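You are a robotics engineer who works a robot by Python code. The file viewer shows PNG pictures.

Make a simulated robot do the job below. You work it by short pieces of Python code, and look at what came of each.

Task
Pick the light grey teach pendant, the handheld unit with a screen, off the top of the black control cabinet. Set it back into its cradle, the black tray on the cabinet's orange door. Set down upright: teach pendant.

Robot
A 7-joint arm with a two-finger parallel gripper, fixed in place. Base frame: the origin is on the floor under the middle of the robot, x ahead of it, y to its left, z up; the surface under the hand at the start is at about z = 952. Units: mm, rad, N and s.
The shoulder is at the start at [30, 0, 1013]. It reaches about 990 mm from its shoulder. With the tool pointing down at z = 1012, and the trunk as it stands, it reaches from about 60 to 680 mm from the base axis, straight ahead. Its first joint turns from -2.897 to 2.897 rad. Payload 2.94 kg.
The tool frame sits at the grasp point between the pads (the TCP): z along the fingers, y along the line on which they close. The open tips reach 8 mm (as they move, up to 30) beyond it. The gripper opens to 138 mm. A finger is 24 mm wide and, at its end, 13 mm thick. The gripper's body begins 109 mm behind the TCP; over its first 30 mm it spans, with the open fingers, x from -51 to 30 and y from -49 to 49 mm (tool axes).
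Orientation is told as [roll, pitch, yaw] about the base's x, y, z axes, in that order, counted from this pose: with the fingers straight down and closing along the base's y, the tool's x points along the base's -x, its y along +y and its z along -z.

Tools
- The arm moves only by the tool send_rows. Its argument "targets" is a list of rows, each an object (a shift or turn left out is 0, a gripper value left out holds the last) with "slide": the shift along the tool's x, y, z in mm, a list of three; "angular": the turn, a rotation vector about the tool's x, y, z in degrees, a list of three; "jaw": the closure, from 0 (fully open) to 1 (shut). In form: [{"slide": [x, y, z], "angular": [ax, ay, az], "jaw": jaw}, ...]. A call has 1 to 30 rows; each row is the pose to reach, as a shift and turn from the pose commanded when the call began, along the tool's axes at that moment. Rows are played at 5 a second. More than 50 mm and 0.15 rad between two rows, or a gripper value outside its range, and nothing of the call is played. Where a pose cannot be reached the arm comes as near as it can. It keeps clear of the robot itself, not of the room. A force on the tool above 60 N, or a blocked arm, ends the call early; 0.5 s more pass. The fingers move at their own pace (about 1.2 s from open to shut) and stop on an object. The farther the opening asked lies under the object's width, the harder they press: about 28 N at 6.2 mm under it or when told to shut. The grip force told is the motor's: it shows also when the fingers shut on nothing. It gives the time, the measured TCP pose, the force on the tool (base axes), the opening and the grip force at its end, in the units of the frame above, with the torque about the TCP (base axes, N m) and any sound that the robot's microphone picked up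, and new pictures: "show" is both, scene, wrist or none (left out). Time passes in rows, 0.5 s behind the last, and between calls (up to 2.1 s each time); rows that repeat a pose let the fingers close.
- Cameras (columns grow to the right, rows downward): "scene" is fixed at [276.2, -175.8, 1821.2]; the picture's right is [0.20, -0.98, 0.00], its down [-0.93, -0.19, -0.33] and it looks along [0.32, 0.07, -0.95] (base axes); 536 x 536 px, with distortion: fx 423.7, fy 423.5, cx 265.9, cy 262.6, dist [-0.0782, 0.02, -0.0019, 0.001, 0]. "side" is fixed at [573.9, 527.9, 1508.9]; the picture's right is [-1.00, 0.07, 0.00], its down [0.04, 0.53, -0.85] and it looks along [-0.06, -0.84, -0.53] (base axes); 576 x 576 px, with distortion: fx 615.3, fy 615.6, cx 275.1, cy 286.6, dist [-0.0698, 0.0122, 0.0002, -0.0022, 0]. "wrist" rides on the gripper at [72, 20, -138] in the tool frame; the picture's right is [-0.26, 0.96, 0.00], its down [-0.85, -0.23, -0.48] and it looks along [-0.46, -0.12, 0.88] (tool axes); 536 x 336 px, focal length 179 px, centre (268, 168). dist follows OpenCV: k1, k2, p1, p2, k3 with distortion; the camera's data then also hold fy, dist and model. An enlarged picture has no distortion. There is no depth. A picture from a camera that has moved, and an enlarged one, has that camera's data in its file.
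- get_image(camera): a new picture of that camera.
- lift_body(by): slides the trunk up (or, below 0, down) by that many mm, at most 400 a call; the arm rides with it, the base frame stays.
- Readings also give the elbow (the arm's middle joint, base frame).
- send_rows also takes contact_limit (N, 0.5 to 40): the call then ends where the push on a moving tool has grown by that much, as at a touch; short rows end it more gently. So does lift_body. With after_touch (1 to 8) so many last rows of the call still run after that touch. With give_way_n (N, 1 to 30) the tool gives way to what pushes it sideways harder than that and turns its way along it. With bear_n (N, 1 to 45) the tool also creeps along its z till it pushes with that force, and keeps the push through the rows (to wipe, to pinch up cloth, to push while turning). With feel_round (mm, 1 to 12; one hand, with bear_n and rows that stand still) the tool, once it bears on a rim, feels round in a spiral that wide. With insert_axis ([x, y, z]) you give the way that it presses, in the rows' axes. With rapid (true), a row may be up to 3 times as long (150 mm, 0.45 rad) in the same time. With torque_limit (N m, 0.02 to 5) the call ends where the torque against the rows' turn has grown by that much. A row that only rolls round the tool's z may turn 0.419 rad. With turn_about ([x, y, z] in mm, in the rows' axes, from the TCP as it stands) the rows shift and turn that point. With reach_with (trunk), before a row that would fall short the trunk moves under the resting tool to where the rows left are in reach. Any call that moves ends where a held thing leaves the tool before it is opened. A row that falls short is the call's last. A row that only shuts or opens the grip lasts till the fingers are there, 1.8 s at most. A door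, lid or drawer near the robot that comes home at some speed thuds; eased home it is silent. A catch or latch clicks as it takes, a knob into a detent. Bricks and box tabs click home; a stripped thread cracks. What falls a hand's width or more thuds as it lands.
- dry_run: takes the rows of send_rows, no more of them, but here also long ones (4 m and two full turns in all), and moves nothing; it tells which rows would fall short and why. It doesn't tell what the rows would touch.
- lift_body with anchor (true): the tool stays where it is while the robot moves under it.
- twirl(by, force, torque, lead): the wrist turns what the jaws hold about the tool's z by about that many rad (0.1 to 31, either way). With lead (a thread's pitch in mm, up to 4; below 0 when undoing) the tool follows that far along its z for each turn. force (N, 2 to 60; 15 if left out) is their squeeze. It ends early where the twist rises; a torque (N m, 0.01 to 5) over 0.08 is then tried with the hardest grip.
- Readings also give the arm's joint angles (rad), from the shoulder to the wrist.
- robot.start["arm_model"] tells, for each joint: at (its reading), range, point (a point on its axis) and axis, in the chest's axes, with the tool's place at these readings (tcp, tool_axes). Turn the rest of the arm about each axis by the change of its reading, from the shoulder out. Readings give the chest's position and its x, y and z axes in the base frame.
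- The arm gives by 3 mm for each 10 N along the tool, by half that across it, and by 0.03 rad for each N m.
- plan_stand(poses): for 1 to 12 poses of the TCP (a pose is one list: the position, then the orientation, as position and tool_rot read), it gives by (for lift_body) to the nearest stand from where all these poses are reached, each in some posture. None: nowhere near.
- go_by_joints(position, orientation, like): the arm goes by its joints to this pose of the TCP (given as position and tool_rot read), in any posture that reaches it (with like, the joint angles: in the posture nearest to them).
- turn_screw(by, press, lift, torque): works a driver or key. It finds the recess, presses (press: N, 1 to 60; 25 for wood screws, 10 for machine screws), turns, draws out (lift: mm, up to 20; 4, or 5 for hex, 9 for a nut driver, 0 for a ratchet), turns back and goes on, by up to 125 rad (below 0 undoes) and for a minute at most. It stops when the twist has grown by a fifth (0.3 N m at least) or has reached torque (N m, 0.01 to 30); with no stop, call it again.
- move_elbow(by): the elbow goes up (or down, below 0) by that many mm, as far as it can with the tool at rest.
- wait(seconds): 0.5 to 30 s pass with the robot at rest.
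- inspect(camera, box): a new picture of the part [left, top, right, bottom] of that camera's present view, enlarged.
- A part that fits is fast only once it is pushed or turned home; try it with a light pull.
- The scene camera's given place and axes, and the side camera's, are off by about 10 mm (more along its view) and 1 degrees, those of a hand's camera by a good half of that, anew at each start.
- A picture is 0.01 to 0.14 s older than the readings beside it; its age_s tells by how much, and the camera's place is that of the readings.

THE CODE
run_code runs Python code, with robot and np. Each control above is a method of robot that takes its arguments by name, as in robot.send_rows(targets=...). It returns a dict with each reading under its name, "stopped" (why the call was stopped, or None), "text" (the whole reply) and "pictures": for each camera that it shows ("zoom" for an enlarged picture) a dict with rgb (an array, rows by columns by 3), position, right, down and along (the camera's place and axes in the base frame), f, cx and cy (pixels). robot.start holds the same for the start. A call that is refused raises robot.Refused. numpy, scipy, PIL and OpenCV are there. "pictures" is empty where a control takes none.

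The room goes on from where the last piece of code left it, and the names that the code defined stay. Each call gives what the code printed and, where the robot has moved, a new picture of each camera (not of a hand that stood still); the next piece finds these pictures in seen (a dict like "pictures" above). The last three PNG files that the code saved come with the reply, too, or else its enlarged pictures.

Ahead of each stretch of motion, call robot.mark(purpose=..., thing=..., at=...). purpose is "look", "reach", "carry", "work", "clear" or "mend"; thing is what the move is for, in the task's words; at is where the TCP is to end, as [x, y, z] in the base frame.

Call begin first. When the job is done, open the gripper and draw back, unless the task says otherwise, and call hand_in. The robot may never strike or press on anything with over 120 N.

Request:
begin()

```text
The code runs in /workdir/runs/start0.
t: 0.0
position: [435.2, 90.3, 1259.6]
tool_rot: [-0.001, 0.0, -0.001]
wrist_force: [0.7, 0.2, -0.2]
moment: [-0.03, -0.01, 0.0]
opening: 137.8
grip_force: 0.1
joint angles: [-0.173, 0.209, 0.066, 0.946, -0.014, 1.988, 0.232]
elbow: [137.6, 16.9, 1356.4]
trunk travel left (down, up): [-233.0, 221.0]
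chest position: [-0.4, -0.6, 1012.6]
chest axes: [[1.0, -0.0002, 0.0], [0.0002, 1.0, 0.0], [0.0, 0.0, 1.0]]
at 0 s; pictures: scene, wrist, side
```

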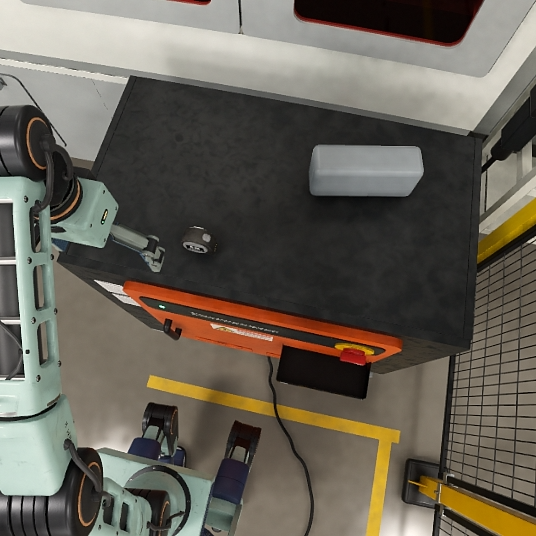

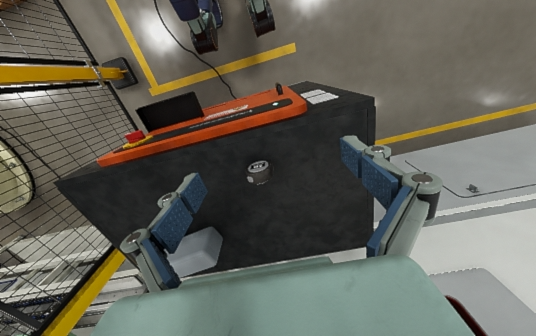

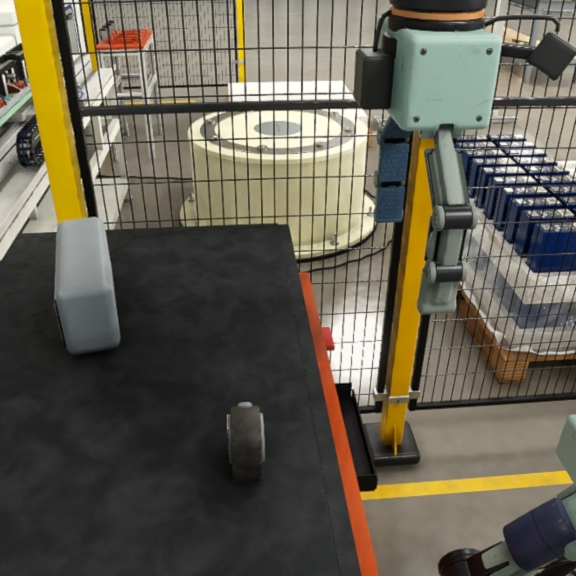

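```python
print(robot.start.keys())
print(robot.start['arm_model'])
from PIL import Image
for k,v in robot.start['pictures'].items():
    print(k,{a:(b if a!='rgb' else b.shape) for a,b in v.items()})
z1=robot.inspect(camera='scene',box=[295,115,435,225])
Image.fromarray(z1['pictures']['zoom']['rgb']).save('z1.png')
z2=robot.inspect(camera='scene',box=[260,310,400,420])
Image.fromarray(z2['pictures']['zoom']['rgb']).save('z2.png')
z3=robot.inspect(camera='side',box=[10,200,170,370])
Image.fromarray(z3['pictures']['zoom']['rgb']).save('z3.png')
print({a:(b if a!='rgb' else b.shape) for a,b in z1['pictures']['zoom'].items()})
print(z1['text'])
```

```text
dict_keys(['stopped', 'text', 't', 'position', 'tool_rot', 'wrist_force', 'moment', 'opening', 'grip_force', 'joint angles', 'elbow', 'trunk travel left (down, up)', 'chest position', 'chest axes', 'pictures', 'arm_model'])
{'at': [-0.17296, 0.20857, 0.06562, 0.94527, -0.01484, 1.9881, 0.23143], 'range': [[-2.86234, 2.86234], [-1.46608, 2.05949], [-2.56563, 2.56563], [0.03491, 2.56563], [-2.86234, 2.86234], [-2.00713, 2.00713], [-3.00197, 3.00197]], 'point': [[30.0, 0.0, -140.0], [30.0, 0.0, 0.0], [52.0, 3.9, 105.7], [136.0, 20.8, 345.1], [222.2, 40.6, 421.8], [434.0, 90.4, 518.3], [434.0, 90.4, 448.3]], 'axis': [[0.0, 0.0, -1.0], [-0.1721, 0.9851, 0.0], [0.204, 0.0356, 0.9783], [-0.235, 0.9719, 0.0136], [0.8899, 0.2095, 0.4053], [-0.2292, 0.9734, 0.0001], [0.0, 0.0001, -1.0]], 'slides': [False, False, False, False, False, False, False], 'tcp': [434.0, 90.5, 246.3], 'tool_axes': [[-1.0, 0.0002, 0.0], [0.0002, 1.0, 0.0001], [0.0, 0.0001, -1.0]]}
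scene {'position': array([ 276.2, -175.8, 1821.2]), 'right': array([ 0.2039, -0.979 ,  0.    ]), 'down': array([-0.9254, -0.1927, -0.3262]), 'along': array([ 0.3194,  0.0665, -0.9453]), 'f': 423.7, 'cx': 265.9, 'cy': 262.6, 'fy': 423.5, 'dist': array([-0.0782,  0.02  , -0.0019,  0.001 ,  0.    ]), 'model': 'radial', 'age_s': 0.039, 'rgb': (536, 536, 3)}
wrist {'position': array([ 362.1,  108.8, 1397.8]), 'right': array([ 2.624e-01,  9.650e-01, -8.000e-04]), 'down': array([ 0.849 , -0.2305,  0.4755]), 'along': array([ 0.4586, -0.1255, -0.8797]), 'f': 179.0, 'cx': 268.0, 'cy': 168.0, 'age_s': 0.05, 'rgb': (336, 536, 3)}
side {'position': array([ 573.9,  527.9, 1508.9]), 'right': array([-0.9976,  0.0696,  0.    ]), 'down': array([ 0.0372,  0.533 , -0.8453]), 'along': array([-0.0588, -0.8433, -0.5343]), 'f': 615.3, 'cx': 275.1, 'cy': 286.6, 'fy': 615.6, 'dist': array([-0.0698,  0.0122,  0.0002, -0.0022,  0.    ]), 'model': 'radial', 'age_s': 0.053, 'rgb': (576, 576, 3)}
{'position': array([ 276.2, -175.8, 1821.2]), 'right': array([ 0.2039, -0.979 ,  0.    ]), 'down': array([-0.9254, -0.1927, -0.3262]), 'along': array([ 0.3194,  0.0665, -0.9453]), 'f': 1586.1, 'cx': -109.0, 'cy': 619.6, 'age_s': 0.039, 'rgb': (536, 536, 3)}
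3.74 times; it has an f, cx and cy of its own
at 0 s; pictures: z1.png, z2.png, z3.png
```

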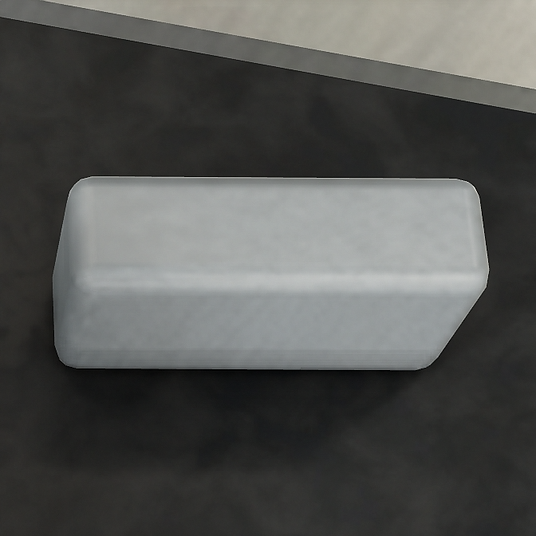

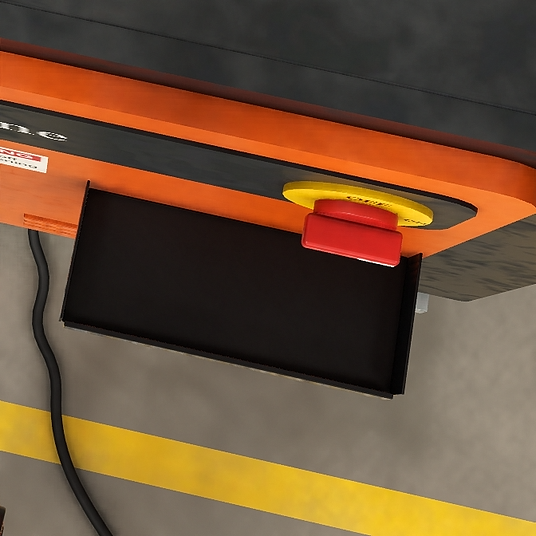

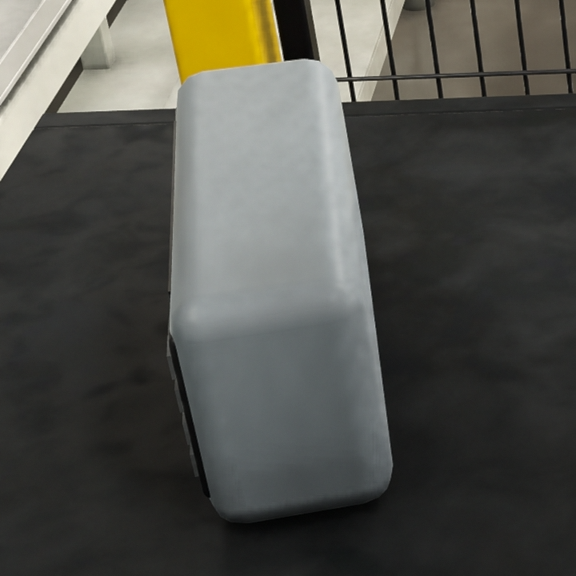

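```python
z4=robot.inspect(camera='side',box=[270,310,420,510])
Image.fromarray(z4['pictures']['zoom']['rgb']).save('z4.png')
z5=robot.inspect(camera='wrist',box=[100,70,230,165])
Image.fromarray(z5['pictures']['zoom']['rgb']).save('z5.png')
z6=robot.inspect(camera='wrist',box=[150,210,250,290])
Image.fromarray(z6['pictures']['zoom']['rgb']).save('z6.png')
for z in (z1,z2,z3,z4,z5,z6): print({a:(b if a!='rgb' else b.shape) for a,b in z['pictures']['zoom'].items()})
```

```text
{'position': array([ 276.2, -175.8, 1821.2]), 'right': array([ 0.2039, -0.979 ,  0.    ]), 'down': array([-0.9254, -0.1927, -0.3262]), 'along': array([ 0.3194,  0.0665, -0.9453]), 'f': 1586.1, 'cx': -109.0, 'cy': 619.6, 'age_s': 0.039, 'rgb': (536, 536, 3)}
{'position': array([ 276.2, -175.8, 1821.2]), 'right': array([ 0.2039, -0.979 ,  0.    ]), 'down': array([-0.9254, -0.1927, -0.3262]), 'along': array([ 0.3194,  0.0665, -0.9453]), 'f': 1593.0, 'cx': 22.6, 'cy': -123.6, 'age_s': 0.039, 'rgb': (536, 536, 3)}
{'position': array([ 573.9,  527.9, 1508.9]), 'right': array([-0.9976,  0.0696,  0.    ]), 'down': array([ 0.0372,  0.533 , -0.8453]), 'along': array([-0.0588, -0.8433, -0.5343]), 'f': 2060.5, 'cx': 913.0, 'cy': 293.3, 'age_s': 0.053, 'rgb': (576, 576, 3)}
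{'position': array([ 573.9,  527.9, 1508.9]), 'right': array([-0.9976,  0.0696,  0.    ]), 'down': array([ 0.0372,  0.533 , -0.8453]), 'along': array([-0.0588, -0.8433, -0.5343]), 'f': 1745.7, 'cx': 86.3, 'cy': -66.5, 'age_s': 0.053, 'rgb': (576, 576, 3)}
{'position': array([ 362.1,  108.8, 1397.8]), 'right': array([ 2.624e-01,  9.650e-01, -8.000e-04]), 'down': array([ 0.849 , -0.2305,  0.4755]), 'along': array([ 0.4586, -0.1255, -0.8797]), 'f': 633.1, 'cx': 632.3, 'cy': 346.6, 'age_s': 0.05, 'rgb': (336, 536, 3)}
{'position': array([ 362.1,  108.8, 1397.8]), 'right': array([ 2.624e-01,  9.650e-01, -8.000e-04]), 'down': array([ 0.849 , -0.2305,  0.4755]), 'along': array([ 0.4586, -0.1255, -0.8797]), 'f': 751.8, 'cx': 553.6, 'cy': -176.4, 'age_s': 0.05, 'rgb': (336, 536, 3)}
at 0 s; pictures: z4.png, z5.png, z6.png
```

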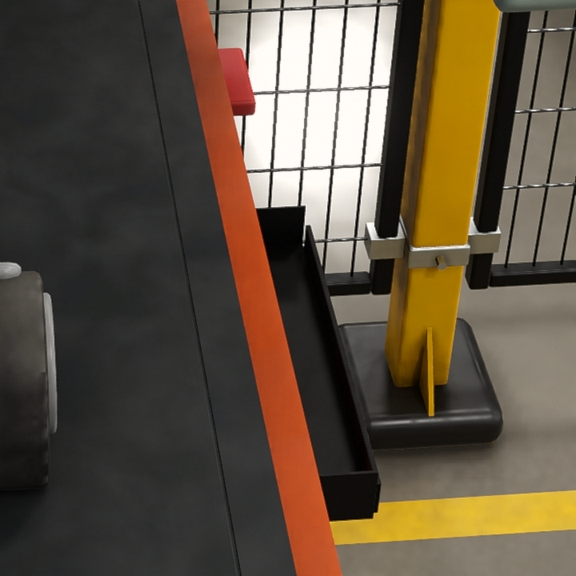

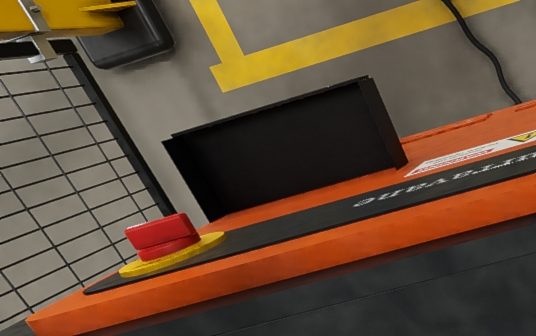

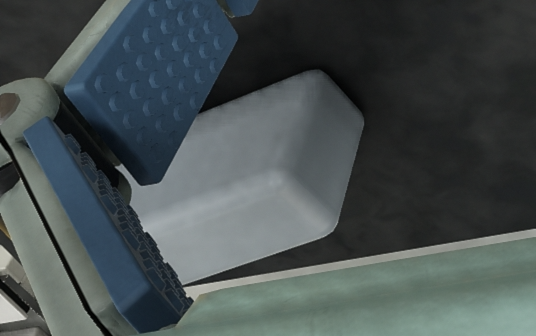

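```python
import cv2
def ray(p,u,v):
    if 'dist' in p:
        K=np.array([[p['f'],0,p['cx']],[0,p['fy'],p['cy']],[0,0,1]])
        x,y=cv2.undistortPoints(np.array([[[u,v]]],float),K,np.array(p['dist']))[0,0]
    else:
        x=(u-p['cx'])/p['f'];y=(v-p['cy'])/p['f']
    d=p['right']*x+p['down']*y+p['along']
    return np.array(p['position'],float),d/np.linalg.norm(d)
def onz(p,u,v,z):
    o,d=ray(p,u,v);return o+d*(z-o[2])/d[2]
def tri(*obs):
    A=np.zeros((3,3));b=np.zeros(3);R=[]
    for p,u,v in obs:
        o,d=ray(p,u,v);M=np.eye(3)-np.outer(d,d);A+=M;b+=M@o;R.append((o,M))
    x=np.linalg.solve(A,b)
    return x.round(1),[round(float(np.linalg.norm(M@(x-o))),1) for o,M in R]
def proj(p,X):
    X=np.array(X,float)-p['position'];c=np.array([X@p['right'],X@p['down'],X@p['along']])
    if 'dist' in p:
        K=np.array([[p['f'],0,p['cx']],[0,p['fy'],p['cy']],[0,0,1]])
        return cv2.projectPoints(c.reshape(1,3),np.zeros(3),np.zeros(3),K,np.array(p['dist']))[0][0,0]
    return np.array([p['cx']+p['f']*c[0]/c[2],p['cy']+p['f']*c[1]/c[2]])
def Z(cam,box,name=None,g=1.0,s=1):
    p=robot.inspect(camera=cam,box=box)['pictures']['zoom']
    if name: sv(p,name,g,s)
    return p
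def sv(p,name,g=1.0,s=1):
    a=(255*(p['rgb']/255.)**g).astype(np.uint8)
    if s!=1: a=cv2.resize(a,None,fx=s,fy=s,interpolation=cv2.INTER_CUBIC)
    Image.fromarray(a).save(name)
c1=Z('scene',[270,318,380,418],'c1.png',0.5,2)
c2=Z('side',[295,372,420,497],'c2.png',0.5,2)
c3=Z('wrist',[115,83,215,158],'c3.png',0.5,2)
```

```text
at 0 s; pictures: c1.png, c2.png, c3.png
```

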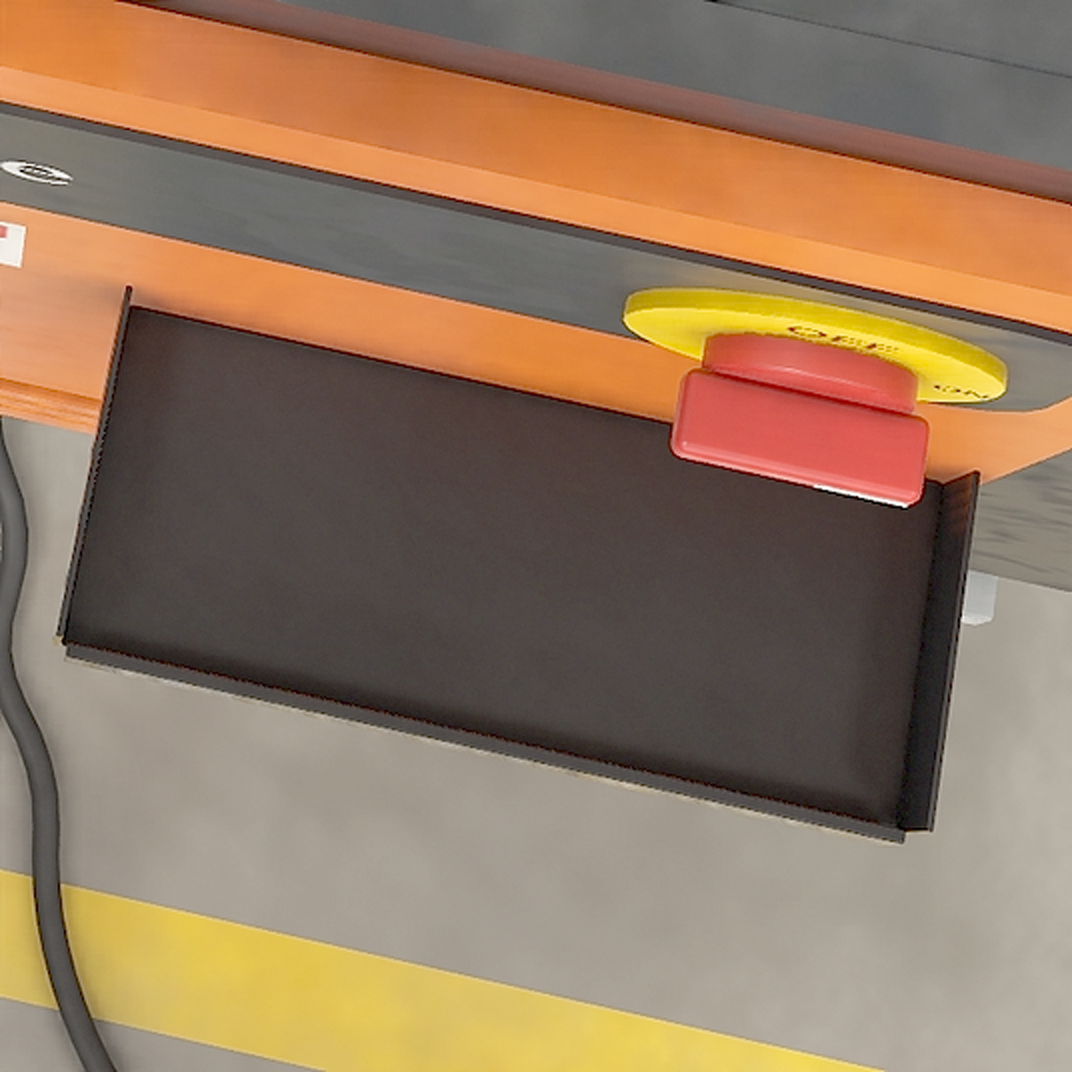

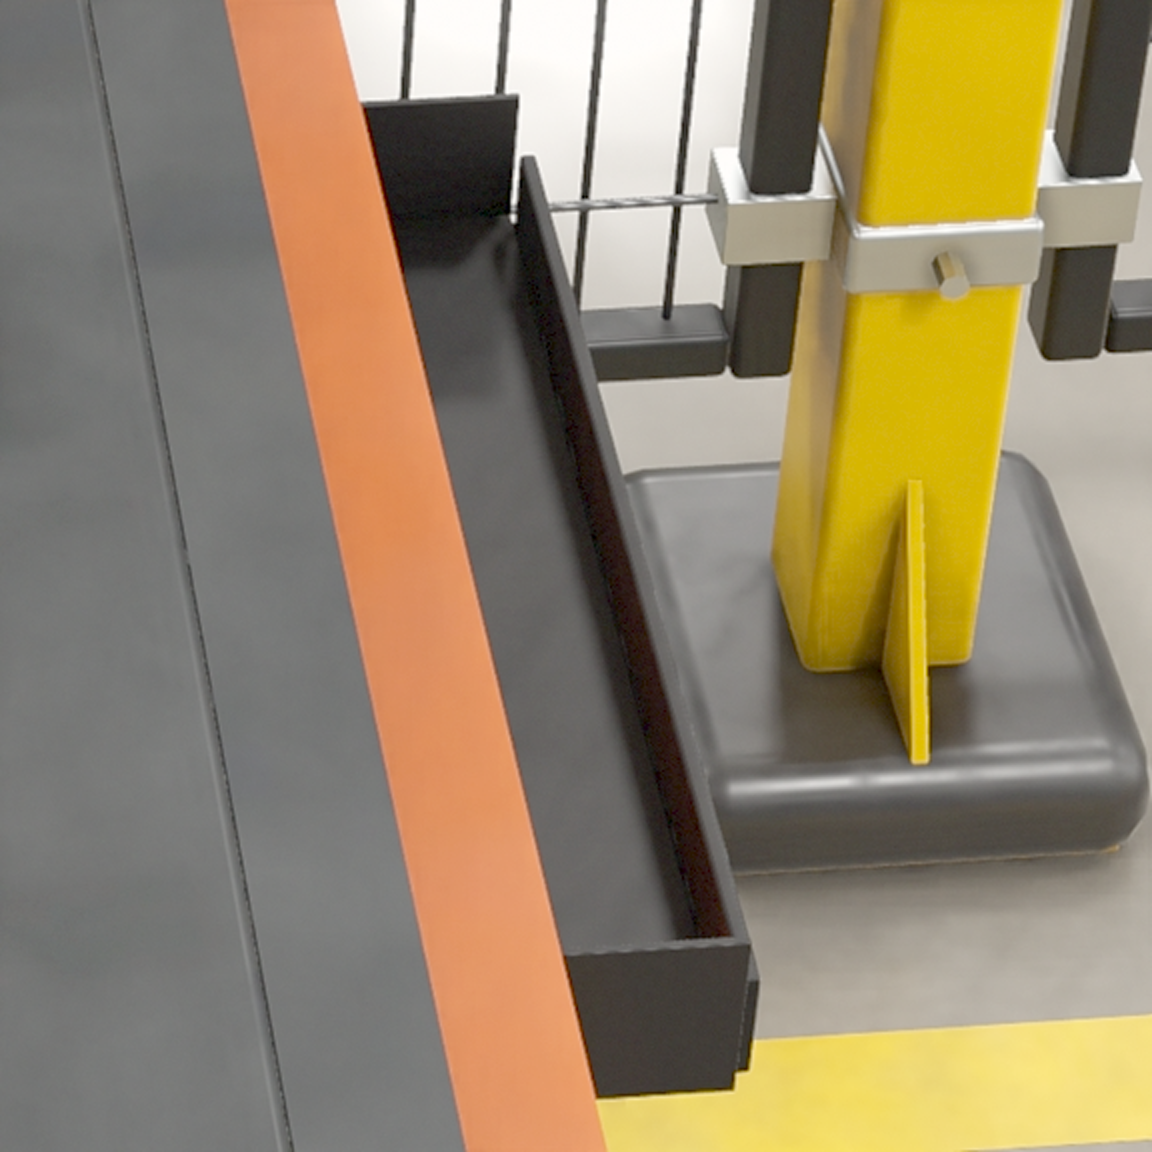

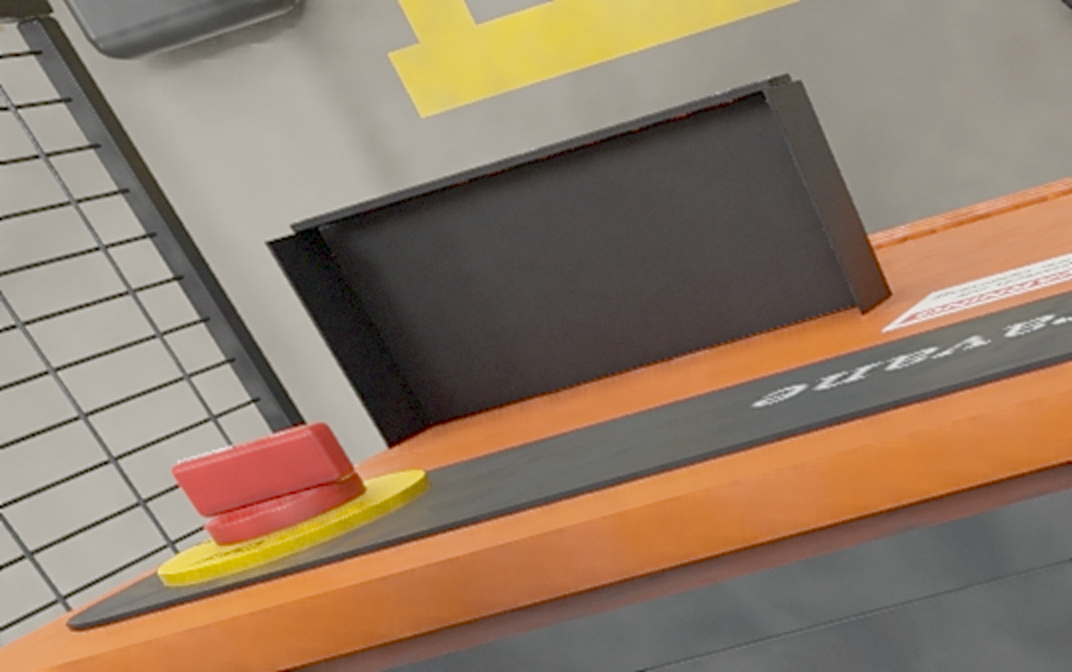

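```python
h=lambda p,U,V:(p,U/2-.25,V/2-.25)
S=robot.start['pictures']
pts={'A':[h(c1,932,830),h(c2,517,95),h(c3,267,243)],
'B':[h(c1,59,637),h(c2,749,943),h(c3,765,88)],
'C':[h(c1,977,472),h(c3,389,447)],
'D':[h(c1,129,287),h(c3,862,313)],
'E':[h(c1,903,838),h(c2,528,157),h(c3,293,227)],
'G':[h(c1,943,484),h(c3,428,424)],
'Bbot':[h(c2,734,1088),h(c3,802,82)],
'swL':[h(c1,672,450),h(c3,322,426),(z4['pictures']['zoom'],253,93)],
'swR':[h(c1,920,498),h(c3,174,469),(z4['pictures']['zoom'],243,50)],
}
for k,o in pts.items():
    print(k,tri(*o))
    if len(o)==3: print('    ',tri(o[0],o[1]),tri(o[0],o[2]),tri(o[1],o[2]))
for k in S: sv(S[k],k+'.png',0.6,2)
```

```text
A (array([ 351. , -429.8,  665.3]), [1.0, 5.0, 5.9])
     (array([ 349.3, -429.1,  661.2]), [1.7, 1.7]) (array([ 352.1, -426.5,  677.4]), [2.2, 2.2]) (array([ 350. , -438.3,  656.6]), [5.2, 5.2])
B (array([ 350.6, -188.8,  662.4]), [1.9, 7.0, 7.0])
     (array([ 348.9, -186.3,  659.6]), [3.6, 3.6]) (array([ 352.6, -187.7,  680. ]), [1.7, 1.7]) (array([ 348.5, -196.1,  651.3]), [6.5, 6.5])
C (array([ 446.9, -426.1,  679.1]), [1.4, 1.4])
D (array([ 448. , -188.1,  682.3]), [1.1, 1.1])
E (array([ 348.1, -425.6,  650.1]), [1.0, 5.0, 5.8])
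     (array([ 346.5, -424.8,  646.1]), [1.8, 1.8]) (array([ 349.1, -422.3,  662.7]), [2.0, 2.0]) (array([ 346.9, -435. ,  640.3]), [5.1, 5.1])
G (array([ 445.6, -423.5,  650. ]), [1.1, 1.1])
Bbot (array([ 349.3, -194.5,  611.9]), [7.5, 7.5])
swL (array([ 412.5, -317.3,  851.8]), [2.2, 2.7, 0.9])
     (array([ 413. , -318.4,  848.2]), [2.2, 2.2]) (array([ 411.2, -318. ,  852. ]), [1.0, 1.0]) (array([ 413.9, -310.4,  858.6]), [0.4, 0.4])
swR (array([ 412.3, -377.2,  845.4]), [0.2, 4.1, 4.0])
     (array([ 413.2, -376.3,  850.5]), [1.7, 1.7]) (array([ 410.9, -377.2,  842.6]), [1.7, 1.7]) (array([ 412.4, -377.2,  845.4]), [4.1, 4.1])
at 0 s; pictures: scene.png, wrist.png, side.png
```

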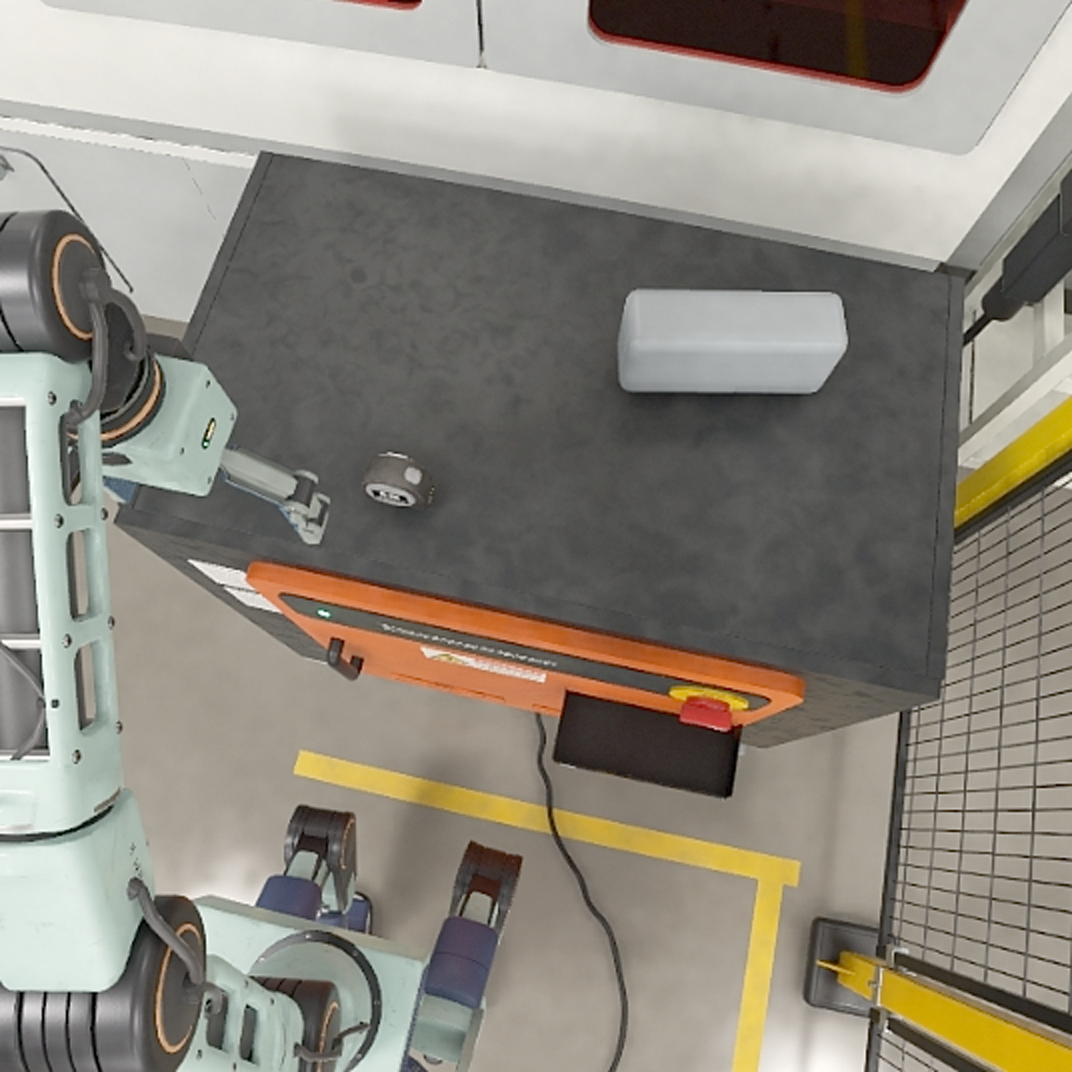

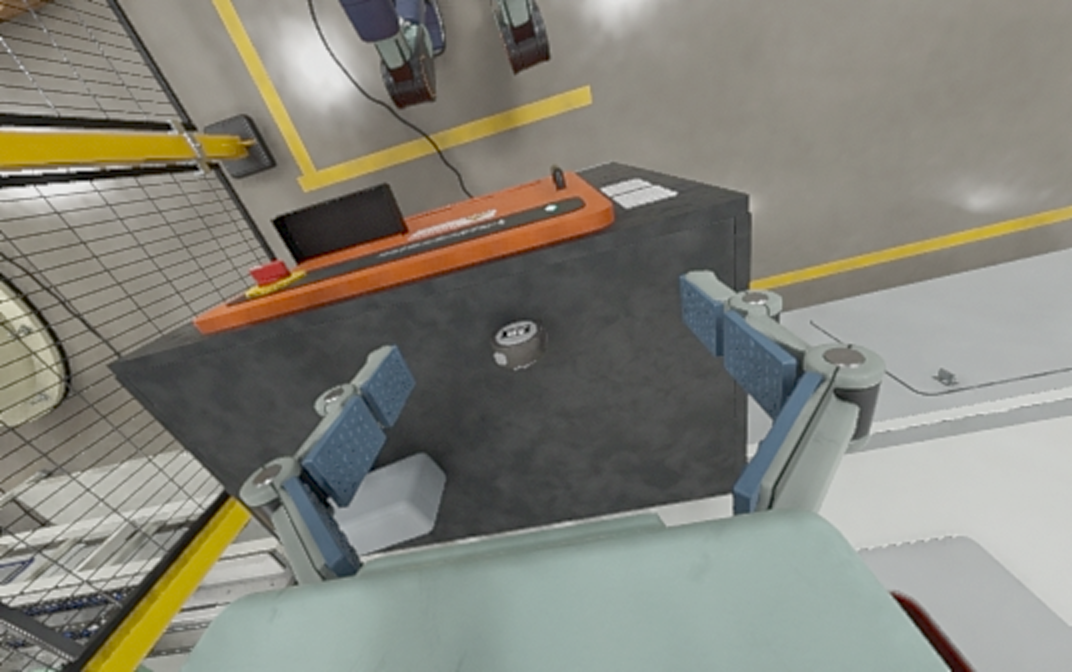

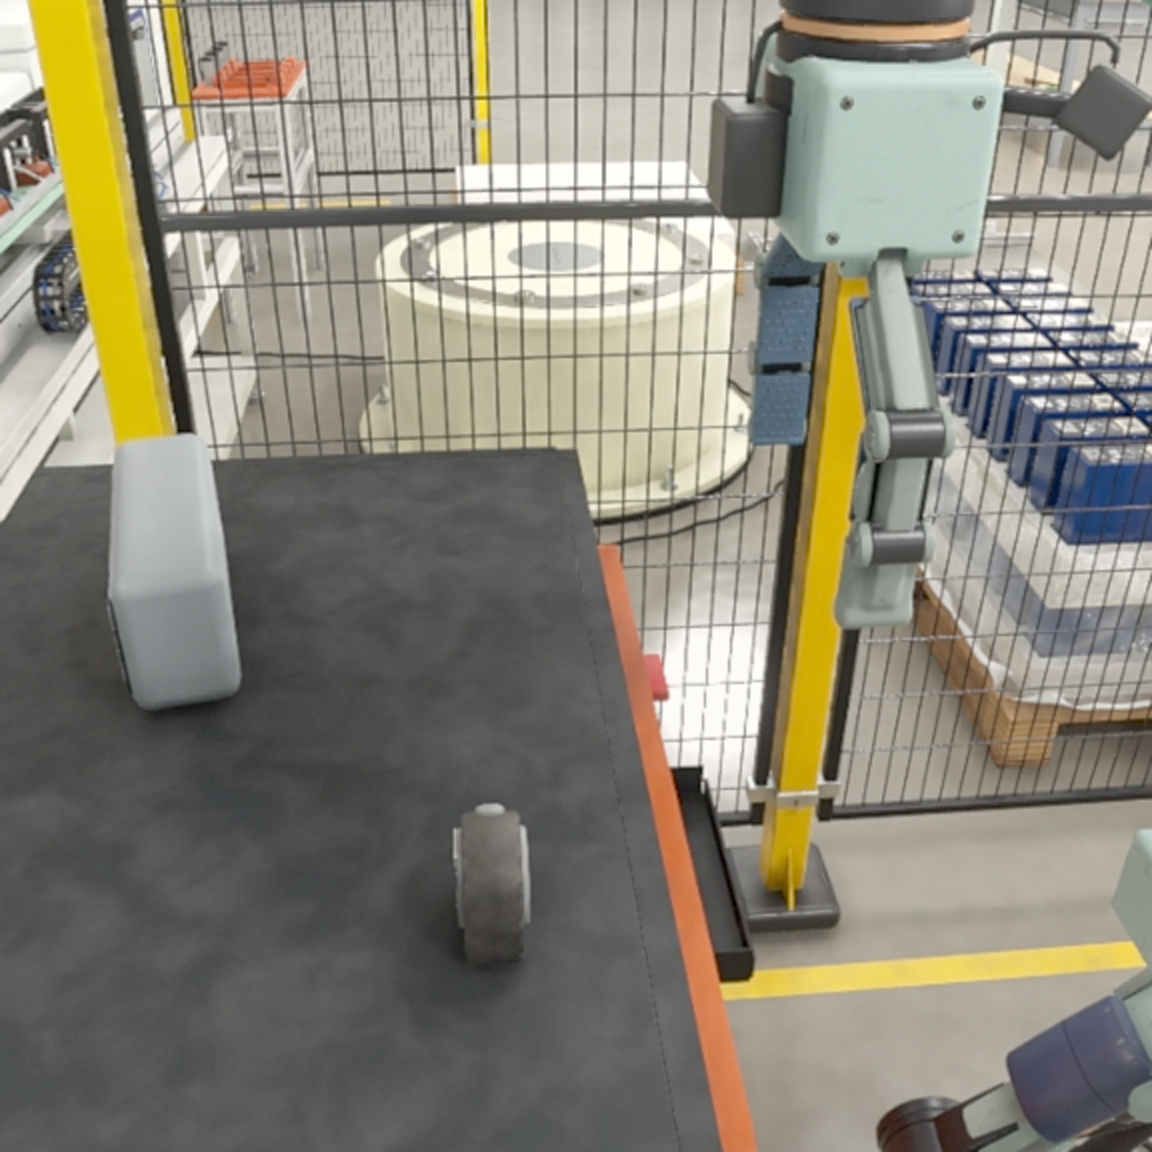

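```python
p1=Z('scene',[302,108,432,232],'p1.png',0.8,2)
p2=Z('side',[15,208,165,362],'p2.png',0.7,2)
p3=Z('wrist',[155,218,240,285],'p3.png',0.7,2)
for nm,U,V in [('FR',938,697),('FL',115,522),('BL',260,152),('BR',964,278)]:
    print(nm,onz(*h(S['scene'],U,V),952).round(1))
print(tri(h(S['scene'],938,697),h(S['side'],577,450),h(S['wrist'],110,366)))
print(tri(h(S['scene'],115,522),h(S['wrist'],749,196)))
print(onz(*h(S['side'],577,450),952),onz(*h(S['wrist'],110,366),952),onz(*h(S['wrist'],749,196),952))
```

```text
FR [ 471.4 -563.3  952. ]
FL [479.3 339.1 952. ]
BL [1004.5  341.3  952. ]
BR [ 996.1 -571.8  952. ]
(array([ 471.5, -558.4,  964. ]), [2.7, 0.7, 2.2])
(array([ 465.8,  306.2, 1006.8]), [0.7, 0.7])
[ 469.90259326 -581.95415212  952.        ] [ 476.7680669  -578.37342787  952.        ] [479.59272294 333.52514492 952.        ]
at 0 s; pictures: p1.png, p2.png, p3.png
```

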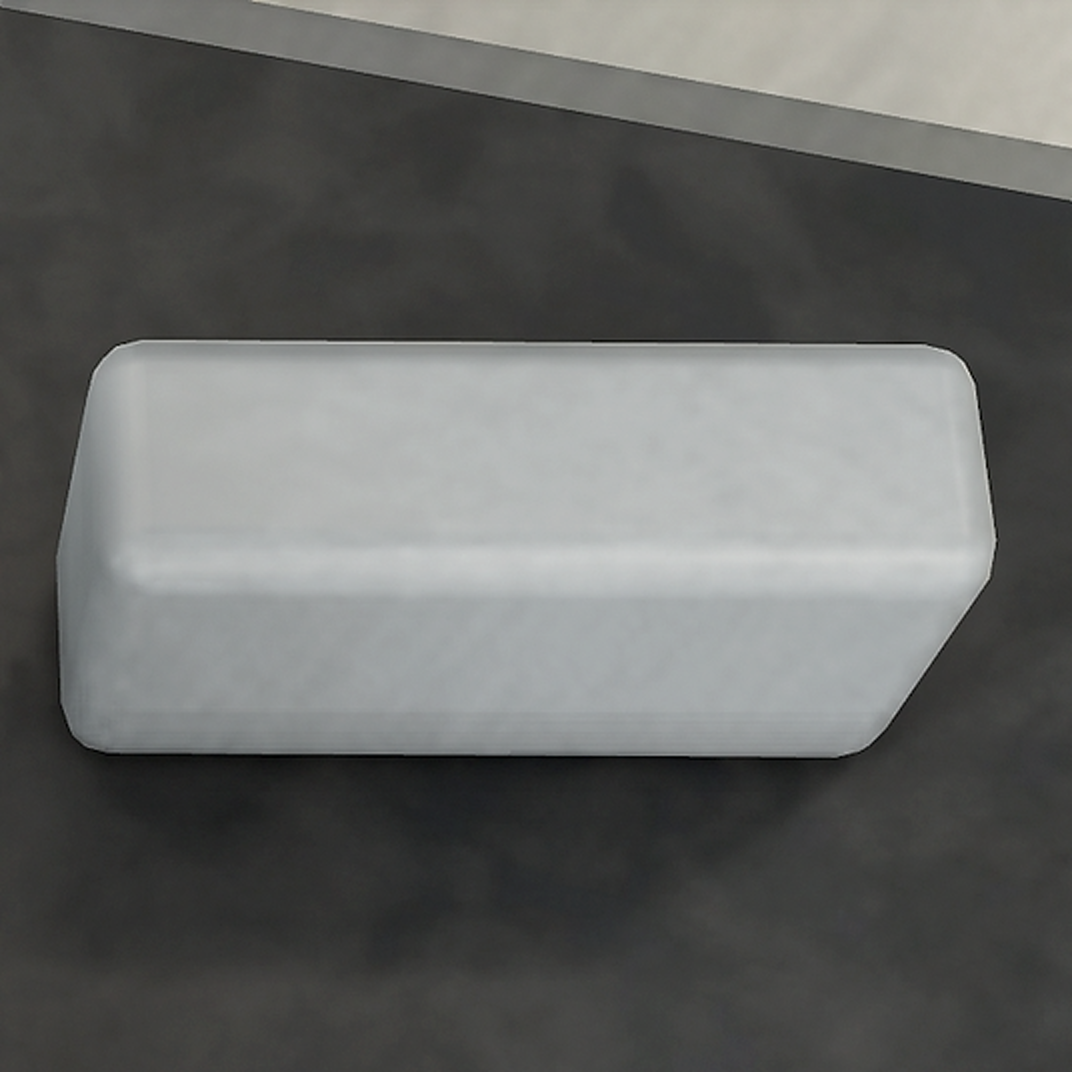

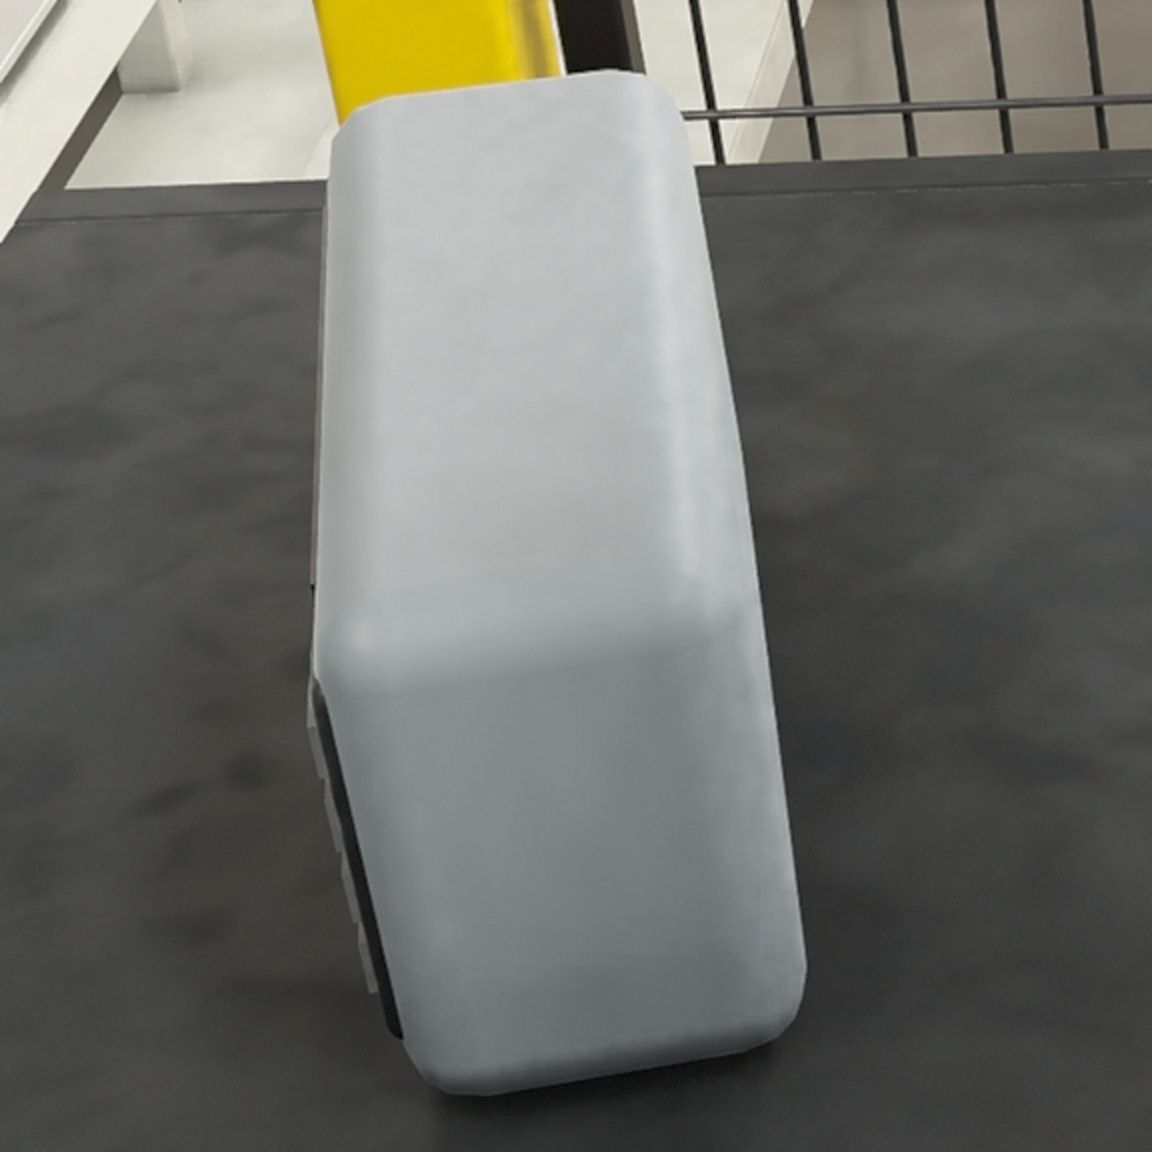

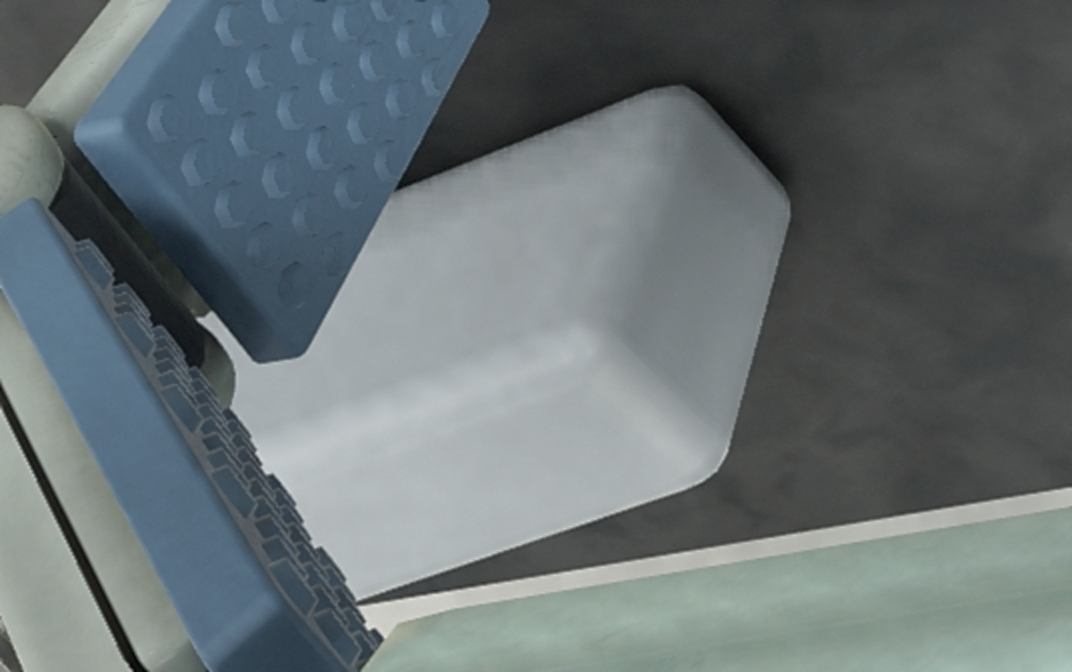

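```python
f1=Z('scene',[105,205,195,295],'f1.png',0.7,2)
f2=Z('side',[350,170,500,320],'f2.png',0.7,2)
f3=Z('wrist',[165,120,400,220],'f3.png',0.7,2)
```

```text
at 0 s; pictures: f1.png, f2.png, f3.png
```

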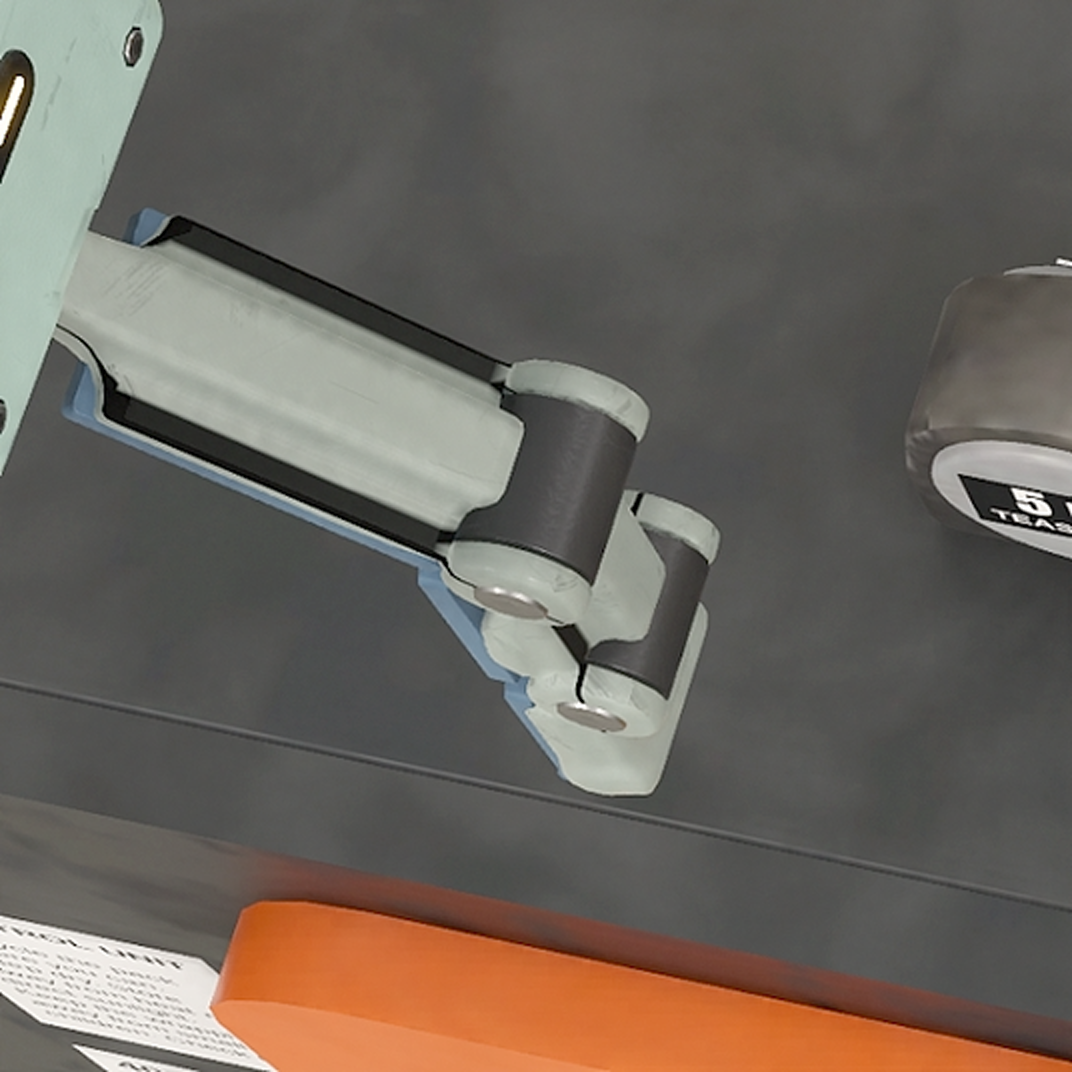

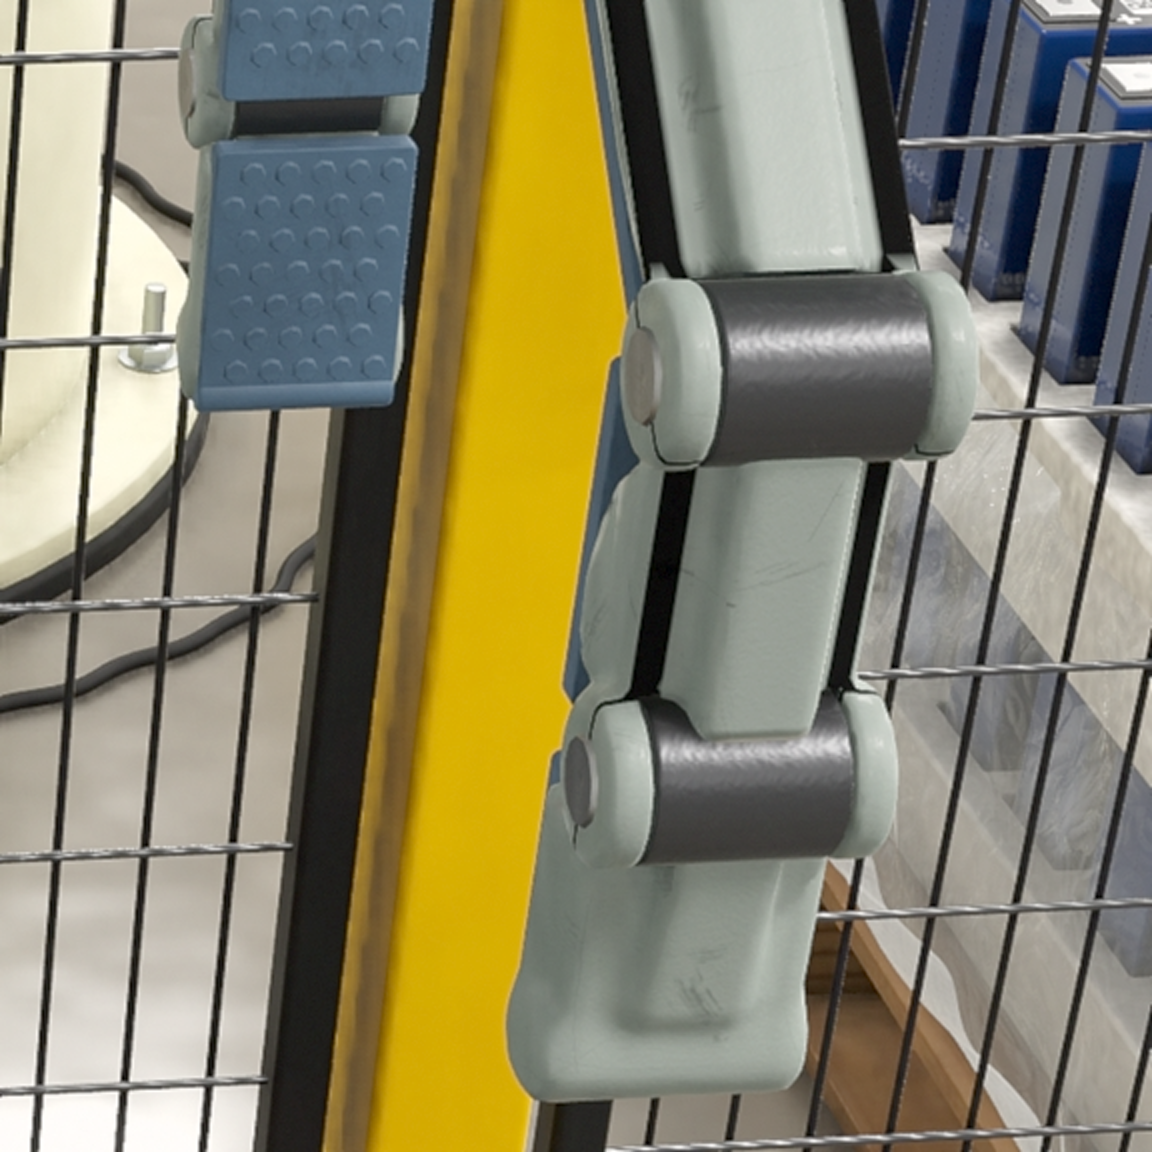

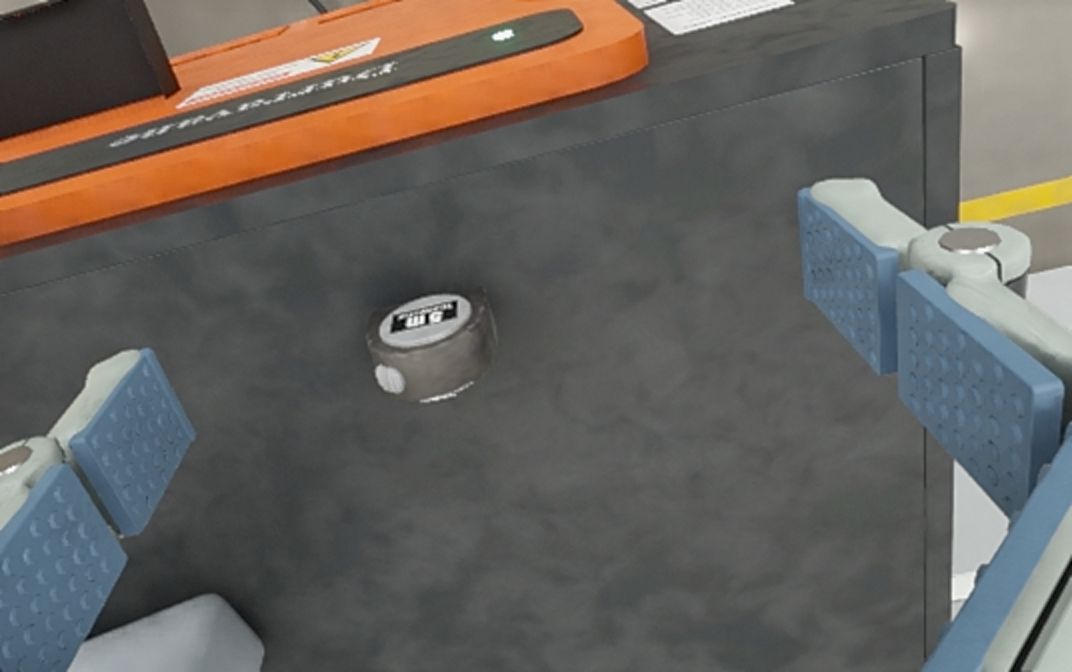

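```python
g1=Z('scene',[360,325,490,455],'g1.png',0.6,2)
g2=Z('scene',[50,250,200,400],'g2.png',0.6,2)
g3=Z('wrist',[260,35,390,120],'g3.png',0.6,2)
```

```text
at 0 s; pictures: g1.png, g2.png, g3.png
```

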